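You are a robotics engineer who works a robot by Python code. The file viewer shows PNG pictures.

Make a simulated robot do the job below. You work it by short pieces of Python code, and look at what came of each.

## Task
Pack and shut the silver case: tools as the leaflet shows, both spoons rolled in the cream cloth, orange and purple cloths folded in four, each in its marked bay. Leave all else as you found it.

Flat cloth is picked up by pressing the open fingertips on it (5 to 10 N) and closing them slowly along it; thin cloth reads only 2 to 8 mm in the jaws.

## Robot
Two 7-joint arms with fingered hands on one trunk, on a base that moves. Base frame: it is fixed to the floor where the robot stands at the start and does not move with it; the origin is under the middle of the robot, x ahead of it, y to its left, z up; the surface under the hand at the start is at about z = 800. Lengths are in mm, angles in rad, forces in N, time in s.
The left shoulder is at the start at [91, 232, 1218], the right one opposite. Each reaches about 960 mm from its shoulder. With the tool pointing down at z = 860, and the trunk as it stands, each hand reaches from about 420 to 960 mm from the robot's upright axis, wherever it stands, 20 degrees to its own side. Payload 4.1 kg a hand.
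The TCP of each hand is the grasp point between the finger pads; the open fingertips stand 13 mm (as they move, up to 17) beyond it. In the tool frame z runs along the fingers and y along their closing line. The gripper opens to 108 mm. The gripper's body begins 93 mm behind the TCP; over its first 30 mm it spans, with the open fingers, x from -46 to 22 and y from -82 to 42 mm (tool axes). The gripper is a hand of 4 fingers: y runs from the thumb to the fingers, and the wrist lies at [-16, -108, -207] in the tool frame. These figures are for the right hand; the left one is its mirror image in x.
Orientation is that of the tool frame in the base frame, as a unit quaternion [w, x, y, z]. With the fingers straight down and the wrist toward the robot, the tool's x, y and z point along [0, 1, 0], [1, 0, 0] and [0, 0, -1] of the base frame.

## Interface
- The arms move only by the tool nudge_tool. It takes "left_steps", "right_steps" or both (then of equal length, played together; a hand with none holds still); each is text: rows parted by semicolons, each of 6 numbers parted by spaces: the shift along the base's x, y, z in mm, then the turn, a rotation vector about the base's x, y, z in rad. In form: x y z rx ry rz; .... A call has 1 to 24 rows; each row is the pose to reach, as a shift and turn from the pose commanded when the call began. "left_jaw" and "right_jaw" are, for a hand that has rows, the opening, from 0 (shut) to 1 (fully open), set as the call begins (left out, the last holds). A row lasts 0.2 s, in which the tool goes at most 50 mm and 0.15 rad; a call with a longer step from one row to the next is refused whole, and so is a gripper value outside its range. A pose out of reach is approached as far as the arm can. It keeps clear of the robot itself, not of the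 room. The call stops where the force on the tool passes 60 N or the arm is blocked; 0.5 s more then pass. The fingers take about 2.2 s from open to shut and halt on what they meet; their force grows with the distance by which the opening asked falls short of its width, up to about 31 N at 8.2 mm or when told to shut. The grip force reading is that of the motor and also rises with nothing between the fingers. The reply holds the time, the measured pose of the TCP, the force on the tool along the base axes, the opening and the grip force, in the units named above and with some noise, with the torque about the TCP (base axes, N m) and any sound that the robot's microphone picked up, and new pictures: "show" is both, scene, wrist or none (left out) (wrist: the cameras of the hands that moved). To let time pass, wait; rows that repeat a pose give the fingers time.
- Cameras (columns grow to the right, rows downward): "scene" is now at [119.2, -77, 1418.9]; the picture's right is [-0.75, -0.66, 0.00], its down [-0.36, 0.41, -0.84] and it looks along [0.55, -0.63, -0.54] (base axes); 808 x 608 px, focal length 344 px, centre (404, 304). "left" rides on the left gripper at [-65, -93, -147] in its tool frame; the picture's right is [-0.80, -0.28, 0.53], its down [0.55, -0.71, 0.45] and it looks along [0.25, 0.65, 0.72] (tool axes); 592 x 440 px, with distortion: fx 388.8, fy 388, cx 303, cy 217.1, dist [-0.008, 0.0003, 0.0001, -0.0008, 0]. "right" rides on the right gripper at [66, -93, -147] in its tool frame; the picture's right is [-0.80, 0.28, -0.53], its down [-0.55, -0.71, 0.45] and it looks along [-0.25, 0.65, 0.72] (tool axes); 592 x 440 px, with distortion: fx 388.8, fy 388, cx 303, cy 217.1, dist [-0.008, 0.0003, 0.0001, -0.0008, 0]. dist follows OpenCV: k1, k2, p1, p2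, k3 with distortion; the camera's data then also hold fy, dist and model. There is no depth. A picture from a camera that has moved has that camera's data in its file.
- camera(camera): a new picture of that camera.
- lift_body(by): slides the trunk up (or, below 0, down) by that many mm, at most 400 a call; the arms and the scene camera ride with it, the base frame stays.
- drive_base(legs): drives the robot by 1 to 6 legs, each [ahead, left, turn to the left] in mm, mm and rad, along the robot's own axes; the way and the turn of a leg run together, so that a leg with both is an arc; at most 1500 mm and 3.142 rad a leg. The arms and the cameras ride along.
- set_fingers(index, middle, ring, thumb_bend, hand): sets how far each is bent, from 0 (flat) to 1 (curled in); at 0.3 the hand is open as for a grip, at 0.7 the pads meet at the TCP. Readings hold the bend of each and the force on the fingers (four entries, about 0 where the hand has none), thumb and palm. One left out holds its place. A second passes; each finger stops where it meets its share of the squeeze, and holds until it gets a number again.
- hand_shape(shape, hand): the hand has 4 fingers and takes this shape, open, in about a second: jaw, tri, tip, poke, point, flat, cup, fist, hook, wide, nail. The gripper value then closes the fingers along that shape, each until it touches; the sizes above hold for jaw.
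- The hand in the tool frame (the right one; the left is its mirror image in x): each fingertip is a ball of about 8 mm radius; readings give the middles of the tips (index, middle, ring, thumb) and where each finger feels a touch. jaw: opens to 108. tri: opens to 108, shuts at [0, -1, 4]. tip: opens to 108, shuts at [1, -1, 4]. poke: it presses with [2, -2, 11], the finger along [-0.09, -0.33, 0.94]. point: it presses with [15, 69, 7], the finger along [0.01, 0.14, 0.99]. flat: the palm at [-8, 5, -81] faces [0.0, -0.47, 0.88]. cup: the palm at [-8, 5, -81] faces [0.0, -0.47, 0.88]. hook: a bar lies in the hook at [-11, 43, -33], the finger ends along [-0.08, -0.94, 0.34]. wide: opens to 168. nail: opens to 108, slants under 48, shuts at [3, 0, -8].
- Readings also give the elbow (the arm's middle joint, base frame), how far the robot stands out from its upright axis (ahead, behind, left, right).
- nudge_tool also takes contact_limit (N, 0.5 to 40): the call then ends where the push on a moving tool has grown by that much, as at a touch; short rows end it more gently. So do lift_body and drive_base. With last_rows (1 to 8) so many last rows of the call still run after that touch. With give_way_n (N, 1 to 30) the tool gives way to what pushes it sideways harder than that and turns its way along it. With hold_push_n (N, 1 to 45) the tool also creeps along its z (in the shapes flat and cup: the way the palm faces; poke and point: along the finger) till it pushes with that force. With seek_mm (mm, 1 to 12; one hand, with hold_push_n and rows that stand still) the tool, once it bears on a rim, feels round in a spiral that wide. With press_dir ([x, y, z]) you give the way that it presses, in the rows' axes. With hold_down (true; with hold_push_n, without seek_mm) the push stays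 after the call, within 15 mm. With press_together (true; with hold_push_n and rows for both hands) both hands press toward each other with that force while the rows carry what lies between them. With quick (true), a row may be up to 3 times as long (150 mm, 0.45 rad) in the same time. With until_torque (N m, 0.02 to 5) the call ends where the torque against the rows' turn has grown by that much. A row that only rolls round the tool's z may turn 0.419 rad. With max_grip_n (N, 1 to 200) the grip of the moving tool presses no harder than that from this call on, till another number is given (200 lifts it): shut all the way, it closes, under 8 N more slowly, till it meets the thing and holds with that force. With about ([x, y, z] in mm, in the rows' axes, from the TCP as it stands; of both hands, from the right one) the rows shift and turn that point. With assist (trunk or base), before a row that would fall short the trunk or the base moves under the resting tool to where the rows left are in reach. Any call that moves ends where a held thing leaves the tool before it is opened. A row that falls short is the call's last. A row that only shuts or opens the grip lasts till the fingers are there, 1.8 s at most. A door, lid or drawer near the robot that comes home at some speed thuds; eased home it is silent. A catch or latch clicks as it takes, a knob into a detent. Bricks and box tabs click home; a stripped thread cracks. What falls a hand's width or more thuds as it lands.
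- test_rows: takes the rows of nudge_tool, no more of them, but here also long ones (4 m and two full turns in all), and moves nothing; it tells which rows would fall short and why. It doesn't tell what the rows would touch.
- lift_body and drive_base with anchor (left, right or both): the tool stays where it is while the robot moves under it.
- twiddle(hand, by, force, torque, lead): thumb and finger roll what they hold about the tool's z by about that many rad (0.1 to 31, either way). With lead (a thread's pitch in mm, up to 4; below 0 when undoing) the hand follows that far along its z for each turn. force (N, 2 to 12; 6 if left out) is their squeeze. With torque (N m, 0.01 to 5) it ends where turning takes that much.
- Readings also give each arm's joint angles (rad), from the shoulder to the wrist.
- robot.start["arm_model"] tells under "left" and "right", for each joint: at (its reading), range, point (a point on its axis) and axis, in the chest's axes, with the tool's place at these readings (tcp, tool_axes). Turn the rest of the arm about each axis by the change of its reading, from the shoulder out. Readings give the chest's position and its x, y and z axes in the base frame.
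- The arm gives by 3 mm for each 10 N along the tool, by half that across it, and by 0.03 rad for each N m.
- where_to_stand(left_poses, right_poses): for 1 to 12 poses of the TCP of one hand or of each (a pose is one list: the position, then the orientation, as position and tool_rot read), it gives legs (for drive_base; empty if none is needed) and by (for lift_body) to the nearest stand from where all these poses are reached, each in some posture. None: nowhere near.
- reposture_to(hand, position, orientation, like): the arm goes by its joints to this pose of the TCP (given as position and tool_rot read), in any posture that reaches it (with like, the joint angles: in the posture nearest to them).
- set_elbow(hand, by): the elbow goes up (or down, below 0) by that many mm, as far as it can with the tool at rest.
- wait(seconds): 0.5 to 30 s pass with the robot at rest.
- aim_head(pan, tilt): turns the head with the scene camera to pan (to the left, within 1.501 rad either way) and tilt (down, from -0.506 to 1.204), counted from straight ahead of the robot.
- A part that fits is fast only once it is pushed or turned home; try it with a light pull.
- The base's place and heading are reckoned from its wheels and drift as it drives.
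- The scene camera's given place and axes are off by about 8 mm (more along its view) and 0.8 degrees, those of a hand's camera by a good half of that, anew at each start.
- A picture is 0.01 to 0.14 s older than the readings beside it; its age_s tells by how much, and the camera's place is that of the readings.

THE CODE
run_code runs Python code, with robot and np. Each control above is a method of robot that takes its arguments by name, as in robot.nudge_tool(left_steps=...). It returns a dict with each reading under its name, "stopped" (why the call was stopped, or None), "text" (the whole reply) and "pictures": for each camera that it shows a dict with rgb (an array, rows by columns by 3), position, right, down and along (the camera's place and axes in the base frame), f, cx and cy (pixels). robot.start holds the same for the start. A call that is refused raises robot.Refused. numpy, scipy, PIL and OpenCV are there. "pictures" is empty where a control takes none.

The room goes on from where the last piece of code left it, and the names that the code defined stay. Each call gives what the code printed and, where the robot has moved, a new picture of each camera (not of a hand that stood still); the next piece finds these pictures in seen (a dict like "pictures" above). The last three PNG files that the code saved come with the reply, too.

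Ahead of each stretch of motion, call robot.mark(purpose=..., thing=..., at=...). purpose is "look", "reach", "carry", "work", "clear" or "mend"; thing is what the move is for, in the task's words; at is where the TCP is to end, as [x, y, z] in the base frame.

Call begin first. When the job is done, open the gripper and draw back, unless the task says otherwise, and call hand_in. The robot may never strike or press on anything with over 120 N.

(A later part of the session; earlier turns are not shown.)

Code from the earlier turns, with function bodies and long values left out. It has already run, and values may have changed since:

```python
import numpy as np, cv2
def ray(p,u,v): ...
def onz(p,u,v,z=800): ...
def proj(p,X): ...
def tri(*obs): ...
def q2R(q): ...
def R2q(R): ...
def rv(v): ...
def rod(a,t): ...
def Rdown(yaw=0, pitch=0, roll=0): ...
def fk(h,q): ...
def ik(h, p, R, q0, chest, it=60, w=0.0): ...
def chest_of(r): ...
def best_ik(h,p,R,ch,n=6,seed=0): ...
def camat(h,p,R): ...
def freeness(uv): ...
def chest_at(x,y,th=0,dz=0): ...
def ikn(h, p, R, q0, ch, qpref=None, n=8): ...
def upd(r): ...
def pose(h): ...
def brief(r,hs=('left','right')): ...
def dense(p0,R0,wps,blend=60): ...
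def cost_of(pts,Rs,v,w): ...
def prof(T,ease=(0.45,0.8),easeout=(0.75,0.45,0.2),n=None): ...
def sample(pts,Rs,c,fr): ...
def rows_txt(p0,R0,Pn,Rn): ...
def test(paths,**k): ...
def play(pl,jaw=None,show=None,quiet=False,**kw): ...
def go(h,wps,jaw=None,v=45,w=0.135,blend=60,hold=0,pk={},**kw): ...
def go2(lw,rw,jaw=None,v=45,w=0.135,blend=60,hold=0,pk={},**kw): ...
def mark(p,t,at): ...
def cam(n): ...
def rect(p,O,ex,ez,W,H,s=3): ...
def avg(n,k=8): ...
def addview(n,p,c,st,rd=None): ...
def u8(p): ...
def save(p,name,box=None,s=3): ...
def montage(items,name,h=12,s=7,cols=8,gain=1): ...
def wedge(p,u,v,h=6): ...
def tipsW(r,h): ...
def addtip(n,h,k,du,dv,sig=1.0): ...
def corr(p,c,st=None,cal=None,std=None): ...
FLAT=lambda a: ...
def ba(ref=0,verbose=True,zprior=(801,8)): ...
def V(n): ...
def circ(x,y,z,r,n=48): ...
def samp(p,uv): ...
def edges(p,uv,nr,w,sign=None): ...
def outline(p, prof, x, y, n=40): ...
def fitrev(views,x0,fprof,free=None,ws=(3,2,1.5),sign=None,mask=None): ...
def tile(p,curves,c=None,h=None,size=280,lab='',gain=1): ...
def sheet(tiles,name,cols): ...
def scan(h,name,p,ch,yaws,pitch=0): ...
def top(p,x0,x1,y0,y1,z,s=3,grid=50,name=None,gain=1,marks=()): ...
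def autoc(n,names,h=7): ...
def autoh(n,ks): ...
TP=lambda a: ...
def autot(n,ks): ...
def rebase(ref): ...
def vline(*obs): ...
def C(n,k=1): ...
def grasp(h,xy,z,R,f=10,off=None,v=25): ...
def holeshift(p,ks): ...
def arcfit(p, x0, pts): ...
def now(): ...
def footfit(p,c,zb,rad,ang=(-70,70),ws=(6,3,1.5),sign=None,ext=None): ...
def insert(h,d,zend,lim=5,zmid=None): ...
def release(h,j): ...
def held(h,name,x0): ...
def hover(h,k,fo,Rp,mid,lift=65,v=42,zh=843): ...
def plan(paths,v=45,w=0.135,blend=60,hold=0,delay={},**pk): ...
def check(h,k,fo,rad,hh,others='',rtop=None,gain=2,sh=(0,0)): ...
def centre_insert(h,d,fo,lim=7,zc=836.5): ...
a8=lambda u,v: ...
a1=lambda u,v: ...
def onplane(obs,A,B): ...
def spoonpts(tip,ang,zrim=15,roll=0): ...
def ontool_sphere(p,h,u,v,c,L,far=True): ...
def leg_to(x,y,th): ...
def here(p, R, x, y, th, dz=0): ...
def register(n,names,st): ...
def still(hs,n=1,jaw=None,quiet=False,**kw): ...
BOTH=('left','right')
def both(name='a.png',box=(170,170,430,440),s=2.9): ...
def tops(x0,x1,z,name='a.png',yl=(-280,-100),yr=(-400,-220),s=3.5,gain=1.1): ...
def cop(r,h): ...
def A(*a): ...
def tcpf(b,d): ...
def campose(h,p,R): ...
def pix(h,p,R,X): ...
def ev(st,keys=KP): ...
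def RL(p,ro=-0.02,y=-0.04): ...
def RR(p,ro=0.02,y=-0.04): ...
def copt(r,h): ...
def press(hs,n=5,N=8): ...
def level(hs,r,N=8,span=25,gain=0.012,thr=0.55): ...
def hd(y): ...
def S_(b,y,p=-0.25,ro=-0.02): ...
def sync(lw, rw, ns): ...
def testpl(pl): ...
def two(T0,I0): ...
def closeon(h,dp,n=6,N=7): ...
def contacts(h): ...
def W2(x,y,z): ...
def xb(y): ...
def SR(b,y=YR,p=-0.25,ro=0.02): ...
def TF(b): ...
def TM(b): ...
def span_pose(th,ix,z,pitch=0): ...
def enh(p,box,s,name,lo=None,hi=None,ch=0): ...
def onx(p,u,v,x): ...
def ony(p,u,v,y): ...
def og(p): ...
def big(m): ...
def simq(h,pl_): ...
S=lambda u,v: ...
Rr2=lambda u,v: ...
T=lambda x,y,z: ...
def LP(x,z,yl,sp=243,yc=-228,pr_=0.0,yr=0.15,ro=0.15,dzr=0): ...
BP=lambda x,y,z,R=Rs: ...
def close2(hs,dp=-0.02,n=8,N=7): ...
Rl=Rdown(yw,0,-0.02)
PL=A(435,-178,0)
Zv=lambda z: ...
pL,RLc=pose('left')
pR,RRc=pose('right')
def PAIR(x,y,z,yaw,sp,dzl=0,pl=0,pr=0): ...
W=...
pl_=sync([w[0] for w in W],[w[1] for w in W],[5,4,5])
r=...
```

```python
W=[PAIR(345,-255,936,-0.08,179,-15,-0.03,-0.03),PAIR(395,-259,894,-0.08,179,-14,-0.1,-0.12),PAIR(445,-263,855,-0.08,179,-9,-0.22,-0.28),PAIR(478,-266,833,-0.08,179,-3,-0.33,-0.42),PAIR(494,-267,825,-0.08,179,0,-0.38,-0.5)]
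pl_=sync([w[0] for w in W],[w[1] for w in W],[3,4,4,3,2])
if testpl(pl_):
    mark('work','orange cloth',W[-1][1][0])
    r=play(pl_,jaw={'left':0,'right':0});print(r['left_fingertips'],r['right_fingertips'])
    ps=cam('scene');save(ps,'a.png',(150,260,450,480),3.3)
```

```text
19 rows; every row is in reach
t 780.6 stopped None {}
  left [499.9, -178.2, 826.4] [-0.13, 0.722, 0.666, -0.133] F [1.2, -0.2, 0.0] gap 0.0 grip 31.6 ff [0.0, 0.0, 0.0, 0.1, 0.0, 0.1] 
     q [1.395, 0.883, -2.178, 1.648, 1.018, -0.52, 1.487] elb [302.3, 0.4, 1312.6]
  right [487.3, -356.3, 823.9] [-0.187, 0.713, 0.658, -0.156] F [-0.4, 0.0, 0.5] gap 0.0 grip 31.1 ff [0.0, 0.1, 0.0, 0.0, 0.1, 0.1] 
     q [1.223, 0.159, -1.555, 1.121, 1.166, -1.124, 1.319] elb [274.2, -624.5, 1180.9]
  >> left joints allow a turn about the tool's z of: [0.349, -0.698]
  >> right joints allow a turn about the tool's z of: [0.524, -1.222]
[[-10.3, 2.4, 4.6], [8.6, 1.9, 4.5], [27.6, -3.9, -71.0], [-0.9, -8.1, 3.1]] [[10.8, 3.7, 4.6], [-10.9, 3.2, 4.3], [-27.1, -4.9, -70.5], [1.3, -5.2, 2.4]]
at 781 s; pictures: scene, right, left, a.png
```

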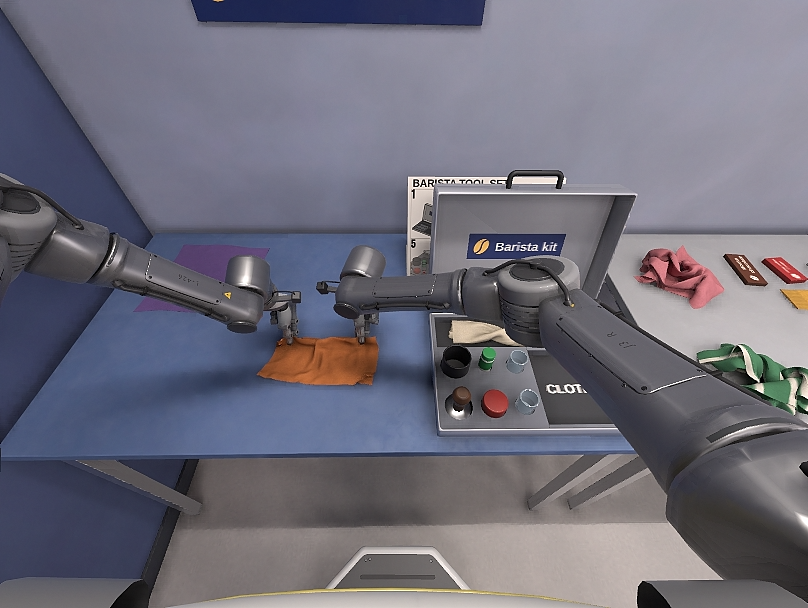

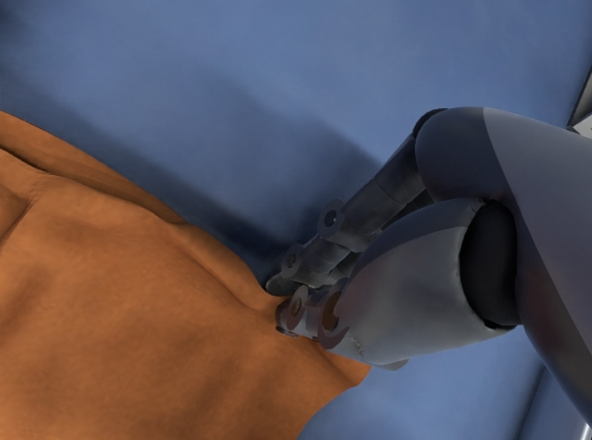

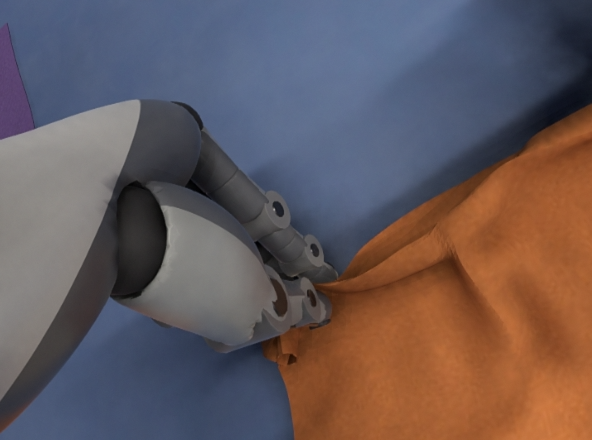

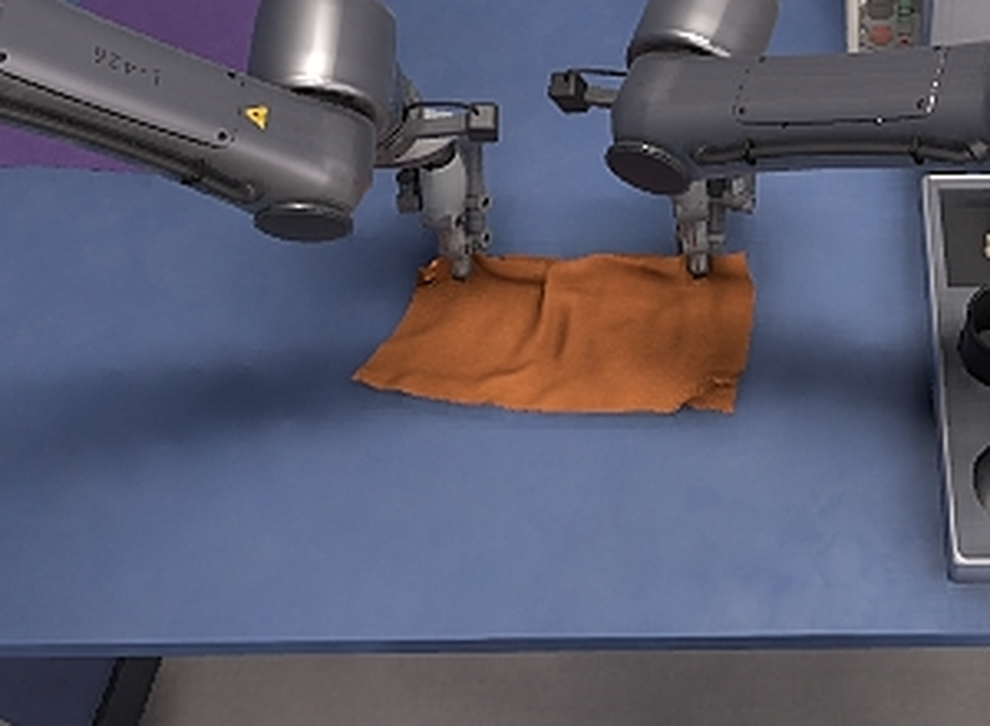

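```python
pL,RLc=pose('left');pR,RRc=pose('right')
lw=[(pL+A(0,0,2),RLc),(pL+A(30,-2,6),RLc),(A(530,-180,875),Rdown(-0.4,-0.2,0)),(A(500,-150,900),Rdown(-1.2,0,0))]
rw=[(pR+A(0,0,3),RRc),(pR+A(30,-2,7),RRc),(A(510,-365,880),Rdown(0.2,-0.25,0)),(A(430,-380,900),Rdown(1.1,0,0))]
pl_=sync(lw,rw,[4,3,4,8])
if testpl(pl_):
    mark('clear','orange cloth',rw[-1][0])
    r=play(pl_,jaw={'left':0.26,'right':0.26})
    ps=cam('scene');top(ps,300,600,-450,-60,805,2.5,50,'a.png')
```

```text
22 rows; every row is in reach
t 786.1 stopped None {}
  left [499.8, -150.6, 899.0] [-0.001, 0.983, 0.184, 0.001] F [-0.1, 0.1, 0.4] gap 29.3 grip 0.1 ff [0.1, 0.0, 0.0, 0.0, 0.0, 0.0] 
     q [1.518, 1.058, -2.423, 1.616, 0.609, 0.314, 0.794] elb [270.9, 51.7, 1368.2]
  right [428.8, -379.0, 901.9] [0.0, 0.232, 0.973, -0.002] F [-0.6, -0.5, 0.1] gap 30.7 grip 0.0 ff [0.0, 0.0, 0.1, 0.0, 0.0, 0.0] 
     q [1.281, 0.581, -1.73, 1.782, 0.813, -0.534, 0.672] elb [269.1, -775.0, 1245.8]
  >> left joints allow a turn about the tool's z of: [6.283, -3.142]
  >> right joints allow a turn about the tool's z of: [2.618, -0.175]
at 786 s; pictures: scene, right, left, a.png
```

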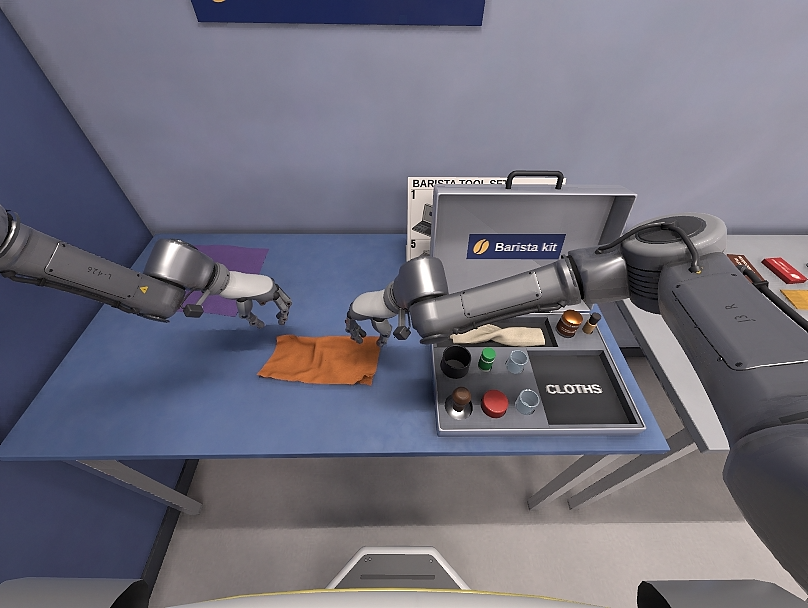

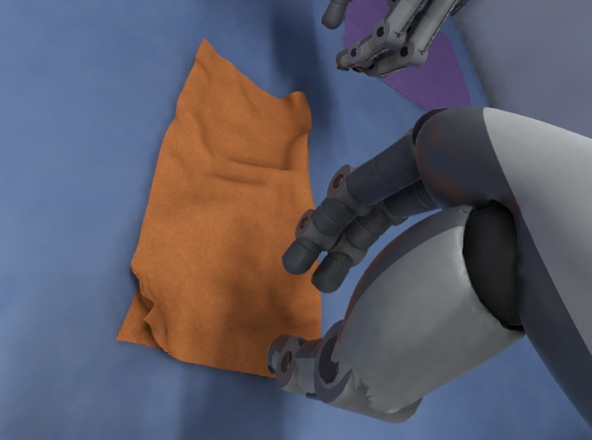

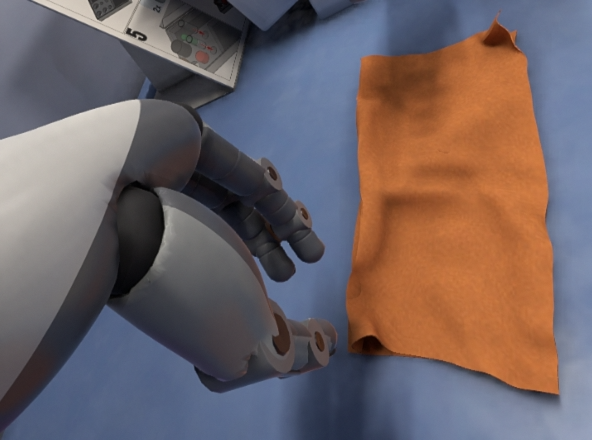

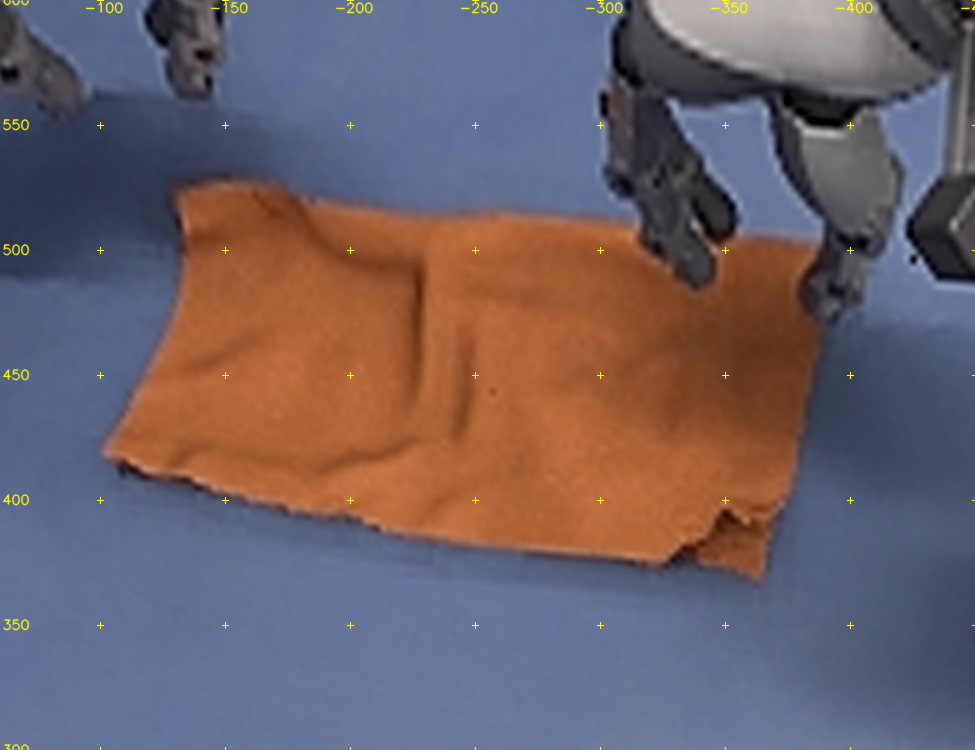

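```python
pl=cam('left');pr=cam('right')
top(pl,330,560,-430,-70,805,2.7,25,'b.png');top(pr,330,560,-430,-70,805,2.7,25,'c.png')
```

```text
at 786 s; pictures: b.png, c.png
```

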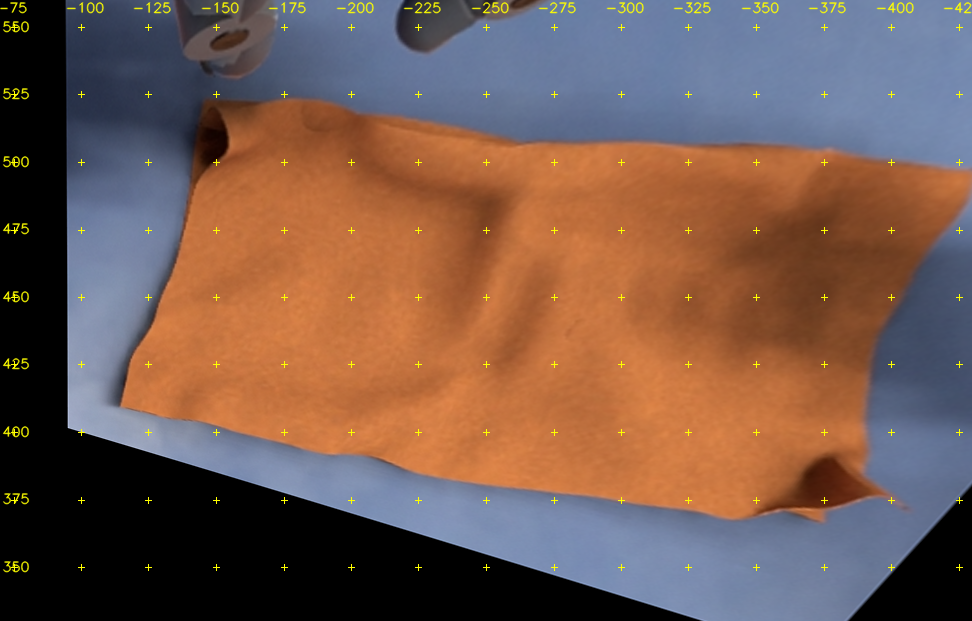

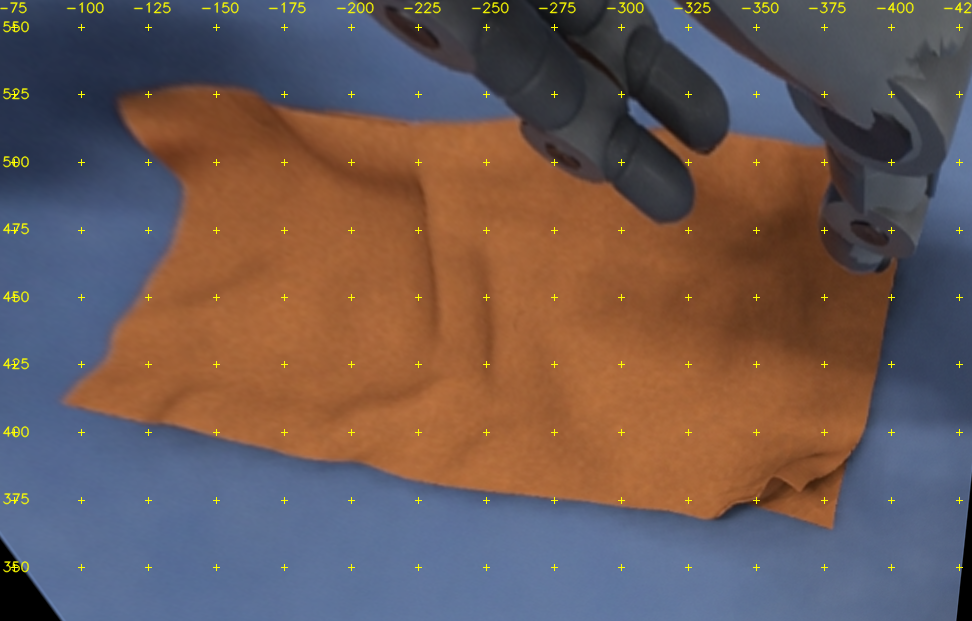

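```python
yw=-0.19;Rl=Rdown(yw-np.pi/2,0,-0.02);Rr=Rdown(yw+np.pi/2,0,0.02)
PL=A(487,-263.5,0);PR=A(406.5,-247,0)
lw=[(A(497,-240,868),Rdown(-1.65,0,-0.02)),(PL+Zv(845),Rl),(PL+Zv(820),Rl)]
rw=[(A(405,-280,868),Rdown(1.32,0,0.02)),(PR+Zv(845),Rr),(PR+Zv(820),Rr)]
pl_=sync(lw,rw,[5,3,3])
if testpl(pl_):
    mark('reach','orange cloth',PR+Zv(816))
    r=play(pl_,jaw={'left':0.6,'right':0.6})
    print(contacts('left'),contacts('right'))
    both('a.png')
```

```text
14 rows; every row is in reach
t 790.1 stopped None {}
  left [488.5, -262.9, 819.0] [-0.001, 0.996, -0.093, -0.011] F [-0.7, 0.4, 0.5] gap 63.0 grip 0.0 ff [0.0, 0.1, 0.0, 0.1, 0.1, 0.0] 
     q [1.302, 0.733, -2.234, 1.145, 0.016, 0.691, 1.011] elb [312.1, -33.3, 1261.4]
  right [408.2, -246.9, 819.0] [-0.011, 0.097, 0.995, 0.0] F [0.5, 0.1, 0.4] gap 63.1 grip 0.0 ff [0.1, 0.0, 0.0, 0.0, 0.0, 0.0] 
     q [1.353, 0.173, -1.908, 1.391, 1.185, -0.297, 0.312] elb [285.3, -618.9, 1218.8]
  >> left joints allow a turn about the tool's z of: [2.618, -1.396]
  >> right joints allow a turn about the tool's z of: [1.92, 0.0]
[array([ 470.74, -298.83,  814.64]), array([ 490.18, -303.72,  814.6 ]), array([ 500.26, -225.02,  816.3 ])] [array([ 406.85, -205.77,  816.02]), array([ 424.97, -209.95,  815.01]), array([ 404.14, -286.36,  816.  ])]
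at 790 s; pictures: scene, right, left, a.png
```

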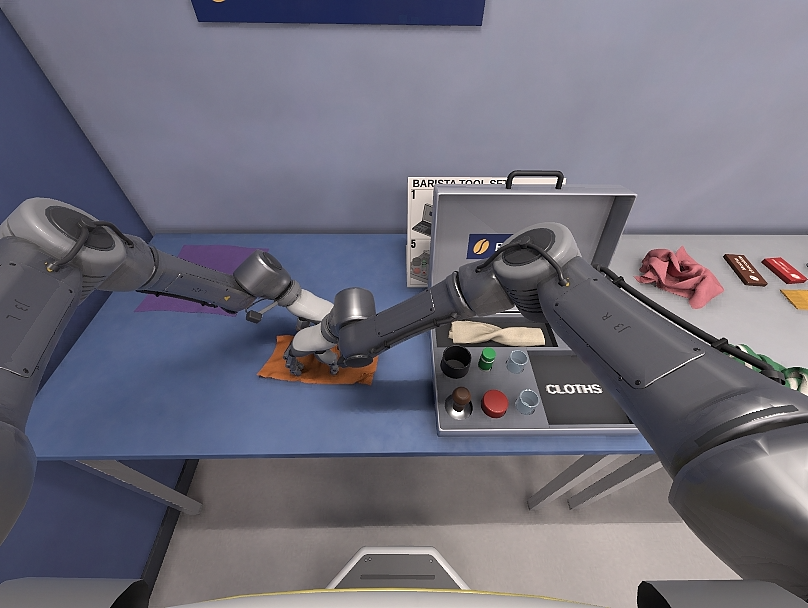

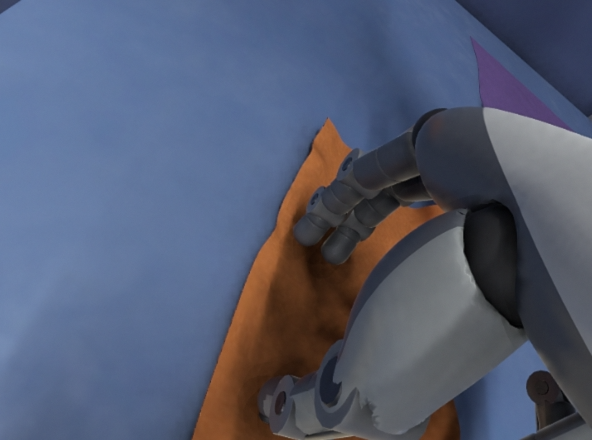

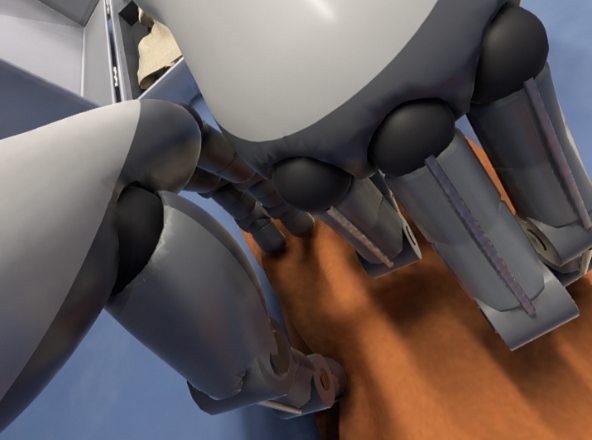

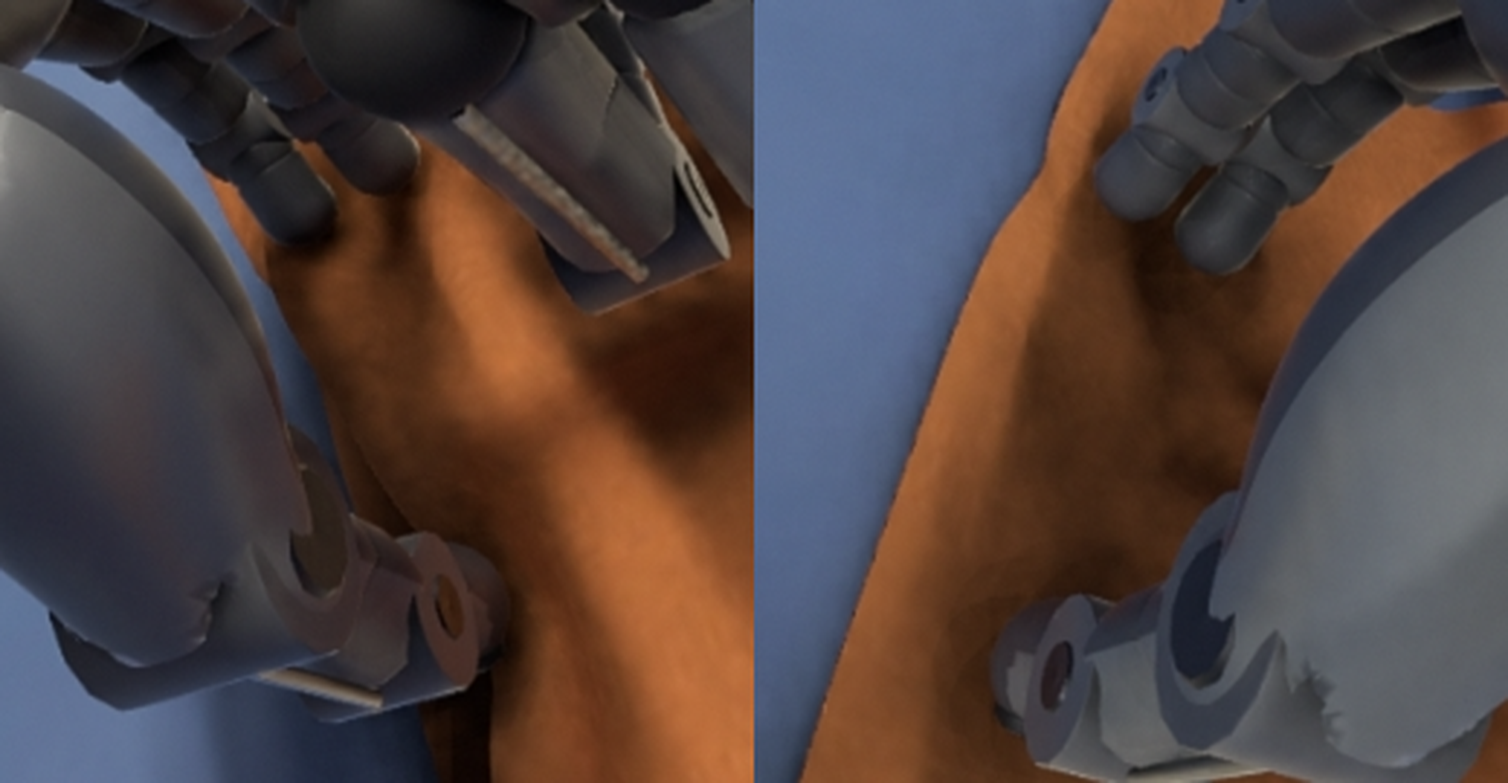

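```python
mark('work','orange cloth',PR+Zv(816))
r=press(BOTH,3,8)
cl,cr=copt(r,'left')[0],copt(r,'right')[0]
dp={'left':float(np.clip(-0.016+cl/40*0.015,-0.035,0.0)),'right':float(np.clip(-0.016+cr/40*0.015,-0.035,0.0))};print(dp)
r=close2(BOTH,dp,10,7)
both('a.png')
```

```text
left [488.2, -263.6, 813.5] [4.5 3.2 7.5] [[-10.7, 38.6, 4.6], [9.8, 39.4, 3.6], [27.3, -6.8, -59.7], [4.6, -39.4, 2.6]]
right [407.8, -246.6, 814.2] [ 5.  -6.3  6.4] [[9.2, 40.1, 3.1], [-9.3, 38.9, 3.8], [-27.4, -7.4, -60.2], [-4.0, -41.3, 3.8]]
{'left': -0.014319425026983914, 'right': -0.014129014344432058}
left 793.8 [487.3, -262.6, 813.5] 0.0 0.0 [[-10.1, 6.4, 5.0], [9.0, 8.0, 4.3], [27.3, -6.8, -59.7], [-0.7, -12.4, 4.7]] [-6.5  6.4  8.1]
right 793.8 [407.1, -248.3, 813.9] 13.4 0.1 [[9.3, 13.1, 4.2], [-8.9, 11.6, 4.1], [-27.4, -7.4, -60.2], [-0.2, -17.6, 2.5]] [-8.6 -1.4  7.8]
at 794 s; pictures: scene, right, left, a.png
```

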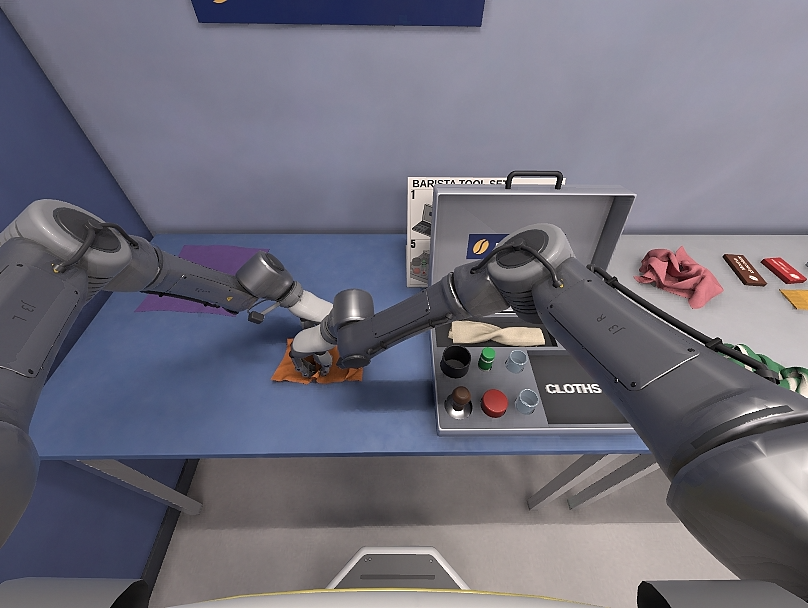

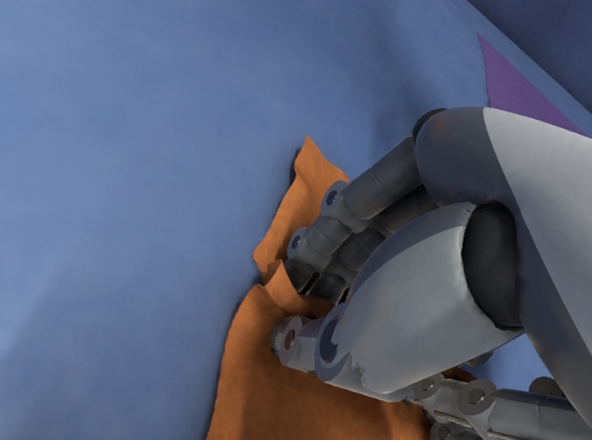

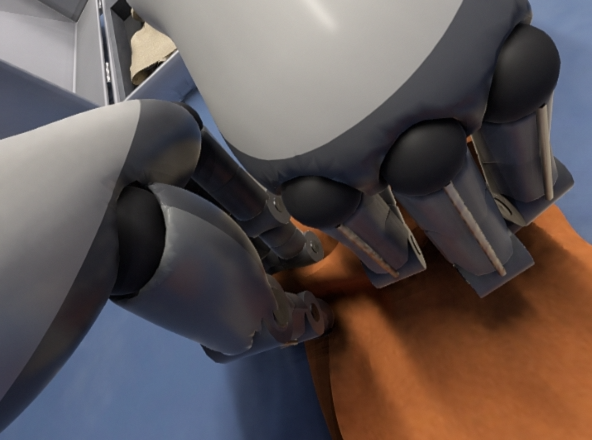

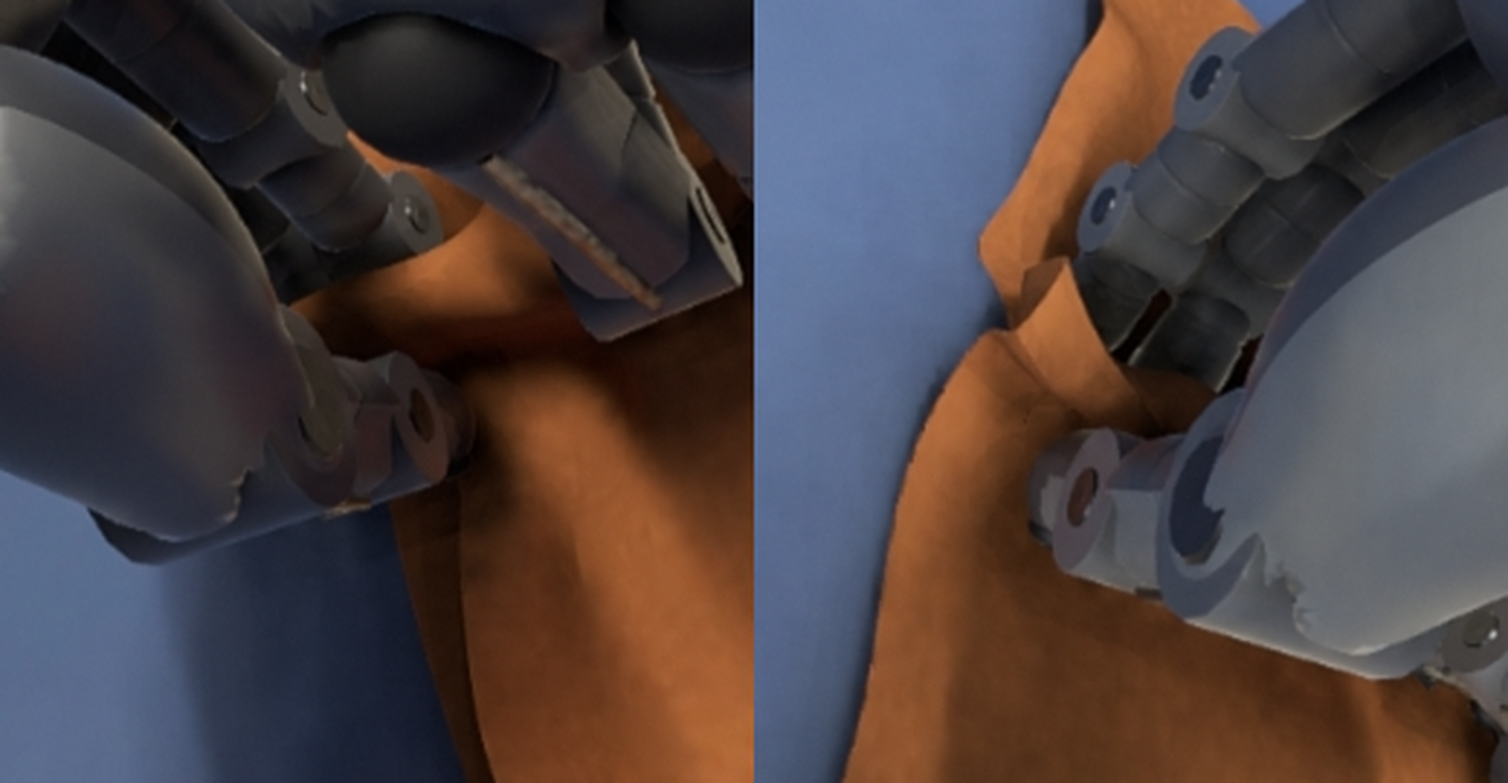

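```python
r=close2(BOTH,{'left':-0.004,'right':-0.012},6,6)
if min(r['left_grip_force'],r['right_grip_force'])<28: r=still(BOTH,2,jaw=0.0,hold_push_n=6)
both('b.png')
pL,RLc=pose('left');pR,RRc=pose('right')
r=play(sync([(pL+Zv(25),RLc)],[(pR+Zv(25),RRc)],[4]),jaw={'left':0,'right':0})
print(r['left_fingertips'],r['right_fingertips'])
both('a.png')
```

```text
left 796.9 [487.1, -262.8, 814.4] 0.0 31.1 [[-9.3, 1.3, 4.3], [8.1, 2.9, 3.6], [27.4, -3.4, -70.8], [-0.6, -12.1, 4.2]] [-5.6 -0.2  5.2]
right 796.9 [407.7, -247.2, 815.1] 0.2 30.8 [[8.8, 2.6, 4.2], [-8.6, 4.6, 5.4], [-26.9, -5.2, -70.8], [-0.7, -11.0, 4.3]] [-5.3  0.   5.9]
t 798.8 stopped None {}
  left [488.0, -262.1, 835.5] [-0.007, 0.996, -0.093, -0.012] F [-2.7, -0.7, -0.2] gap 0.0 grip 31.5 ff [0.0, 0.0, 0.1, 0.0, 0.0, 0.0] 
     q [1.346, 0.759, -2.244, 1.199, -0.007, 0.675, 1.045] elb [314.1, -30.8, 1279.4]
  right [407.2, -245.6, 839.0] [-0.011, 0.093, 0.996, -0.012] F [3.3, 0.4, -0.2] gap 0.2 grip 30.8 ff [0.0, 0.0, 0.1, 0.0, 0.0, 0.0] 
     q [1.403, 0.18, -1.908, 1.426, 1.232, -0.325, 0.305] elb [293.1, -619.2, 1239.5]
  >> left joints allow a turn about the tool's z of: [2.618, -1.396]
  >> right joints allow a turn about the tool's z of: [2.094, 0.0]
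[[-9.3, 1.3, 4.3], [8.1, 2.9, 3.6], [27.4, -3.4, -70.8], [-0.6, -12.1, 4.2]] [[8.8, 2.6, 4.2], [-8.6, 4.6, 5.4], [-26.9, -5.2, -70.8], [-0.7, -11.0, 4.3]]
at 799 s; pictures: scene, right, left, b.png, a.png
```

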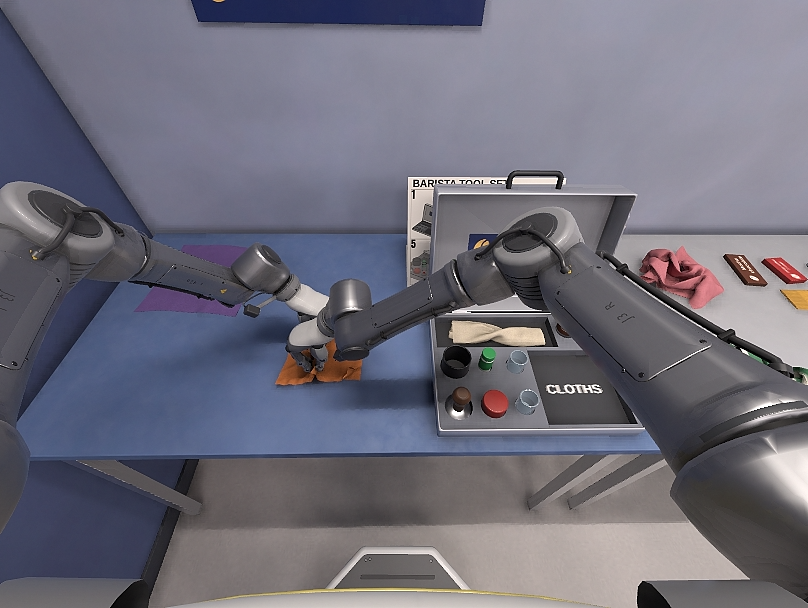

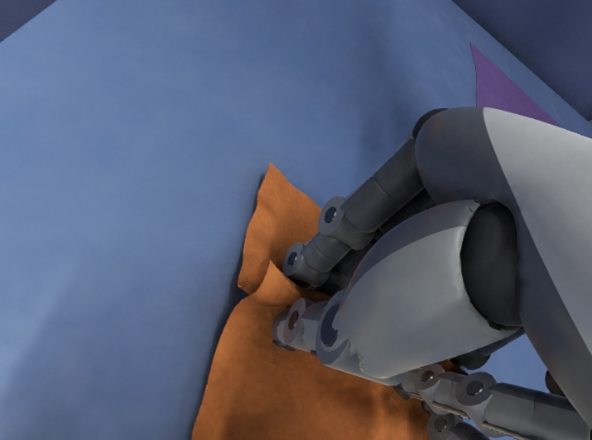

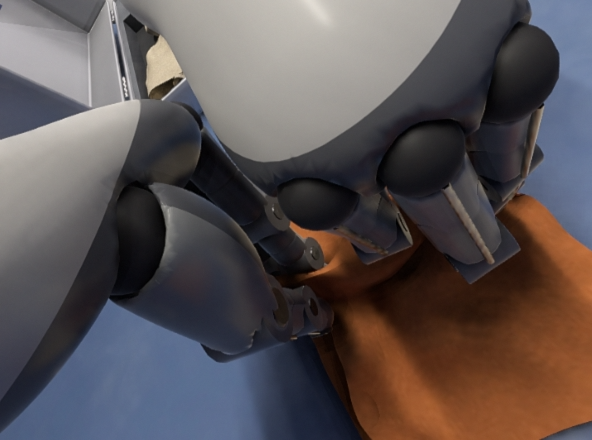

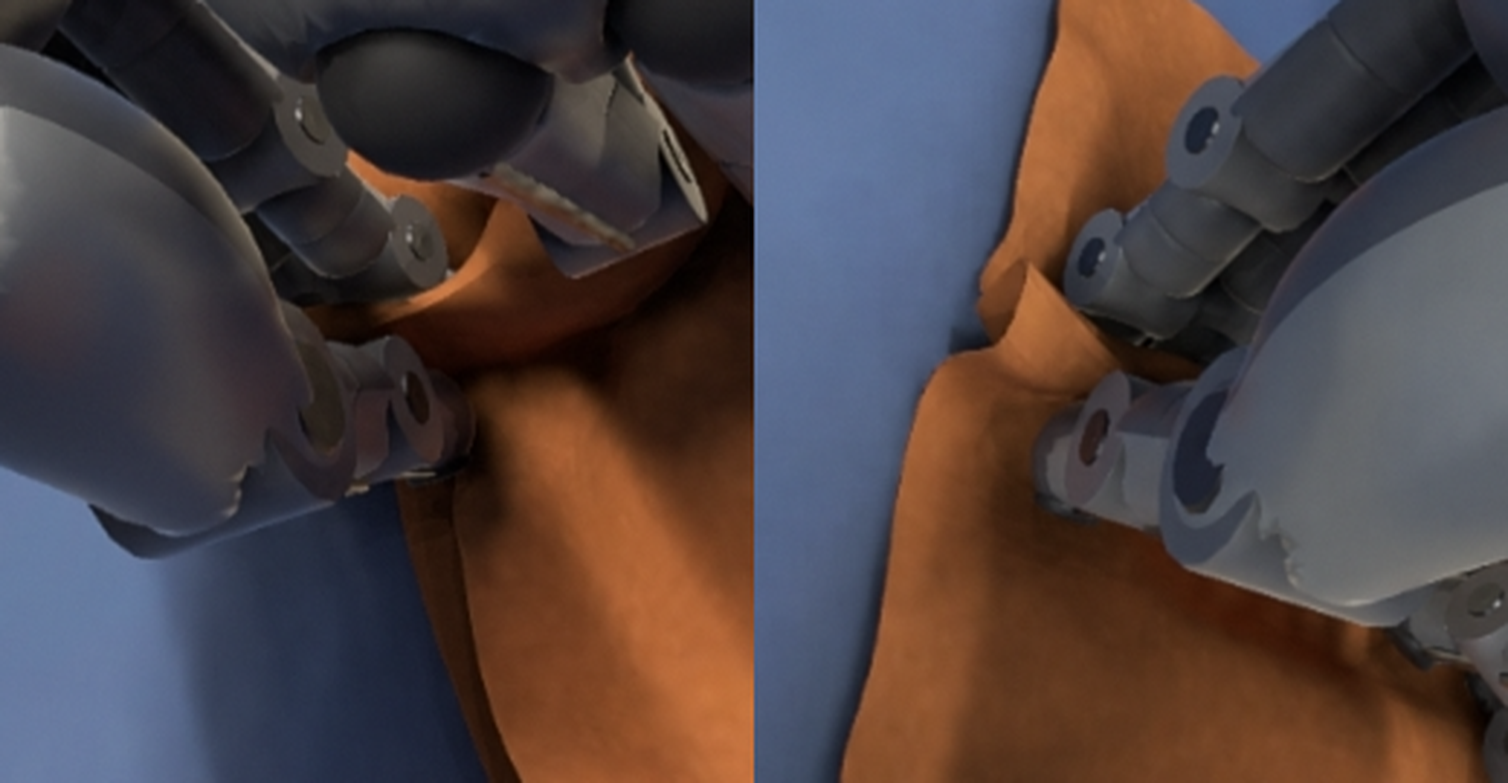

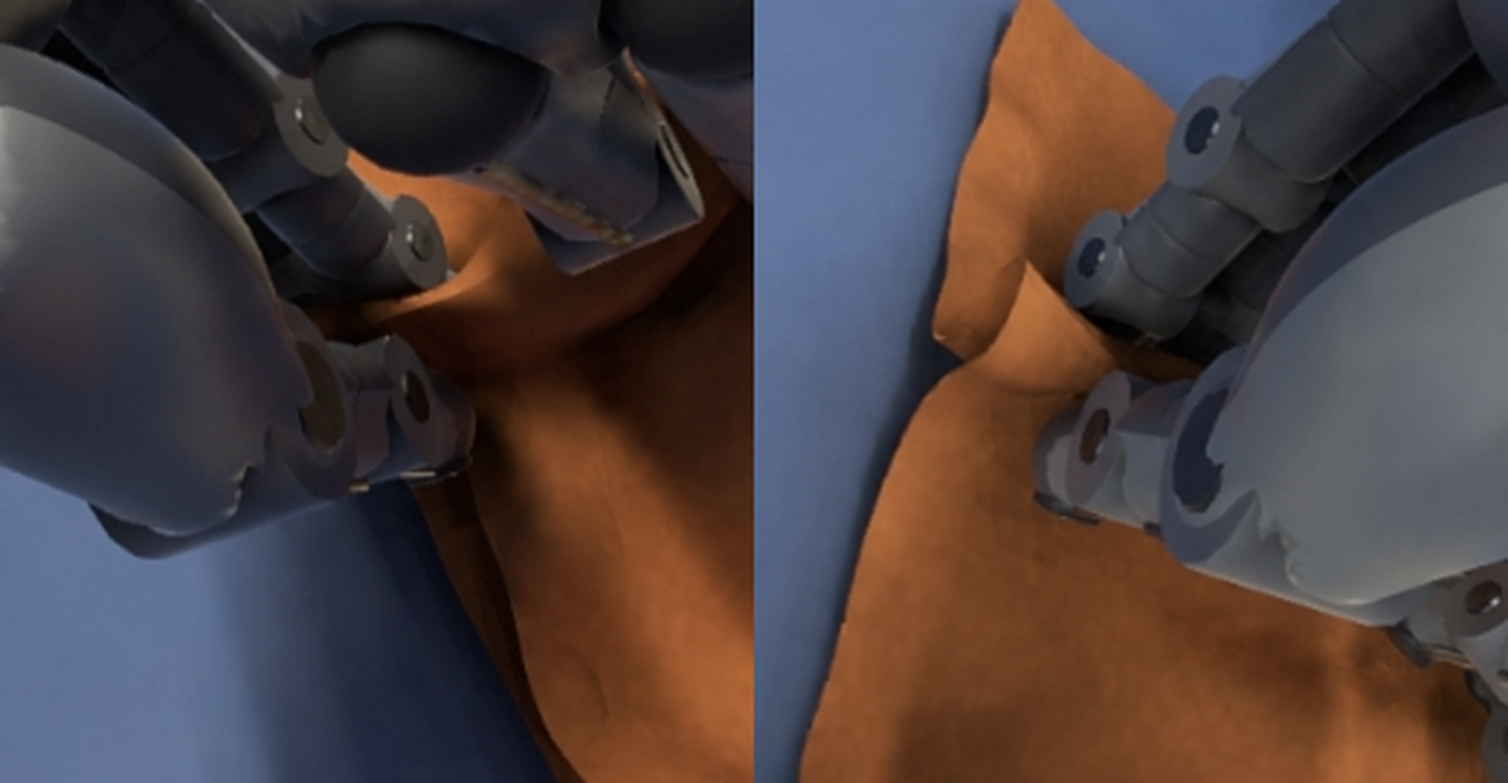

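```python
def QUAD(x,y,z,yaw,sp,dzl=0,pl=-0.018,pr=-0.024):
    u_=A(np.cos(yaw),np.sin(yaw),0)
    return (A(x,y,z+dzl)+u_*sp/2,Rdown(yaw-np.pi/2,pl,-0.02)),(A(x,y,z)-u_*sp/2,Rdown(yaw+np.pi/2,pr,0.02))
W=[QUAD(447,-254,860,-0.19,79,-2),QUAD(440,-257,945,-0.17,79,-1),QUAD(360,-290,1035,-0.085,79,-1)]
pl_=sync([w[0] for w in W],[w[1] for w in W],[2,5,6])
if testpl(pl_):
    mark('carry','orange cloth',(282,-800,835))
    r=play(pl_,jaw={'left':0,'right':0});print(r['left_fingertips'],r['right_fingertips'])
    ps=cam('scene');save(ps,'a.png',(230,260,430,420),4.6);both('b.png')
```

```text
16 rows; every row is in reach
t 802.5 stopped None {}
  left [399.3, -294.8, 1034.3] [-0.01, 0.999, -0.046, -0.009] F [-3.0, 0.0, -0.2] gap 0.0 grip 30.6 ff [0.0, 0.0, 0.0, 0.0, 0.0, 0.0] 
     q [1.798, 1.052, -2.33, 1.855, -0.213, 0.443, 1.468] elb [270.1, 23.0, 1455.2]
  right [319.5, -287.9, 1034.9] [-0.01, 0.044, 0.999, -0.012] F [2.4, -0.4, -0.2] gap 0.2 grip 30.8 ff [0.1, 0.1, 0.1, 0.0, 0.0, 0.0] 
     q [1.672, 0.513, -1.765, 2.058, 1.161, -0.503, 0.543] elb [296.6, -708.4, 1384.7]
  >> left joints allow a turn about the tool's z of: [2.618, -1.396]
  >> right joints allow a turn about the tool's z of: [2.443, 0.0]
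[[-9.3, 1.3, 4.3], [8.1, 2.9, 3.6], [27.4, -3.4, -70.8], [-0.6, -12.1, 4.2]] [[8.8, 2.6, 4.2], [-8.6, 4.6, 5.4], [-26.9, -5.2, -70.8], [-0.7, -11.0, 4.3]]
at 803 s; pictures: scene, right, left, a.png, b.png
```

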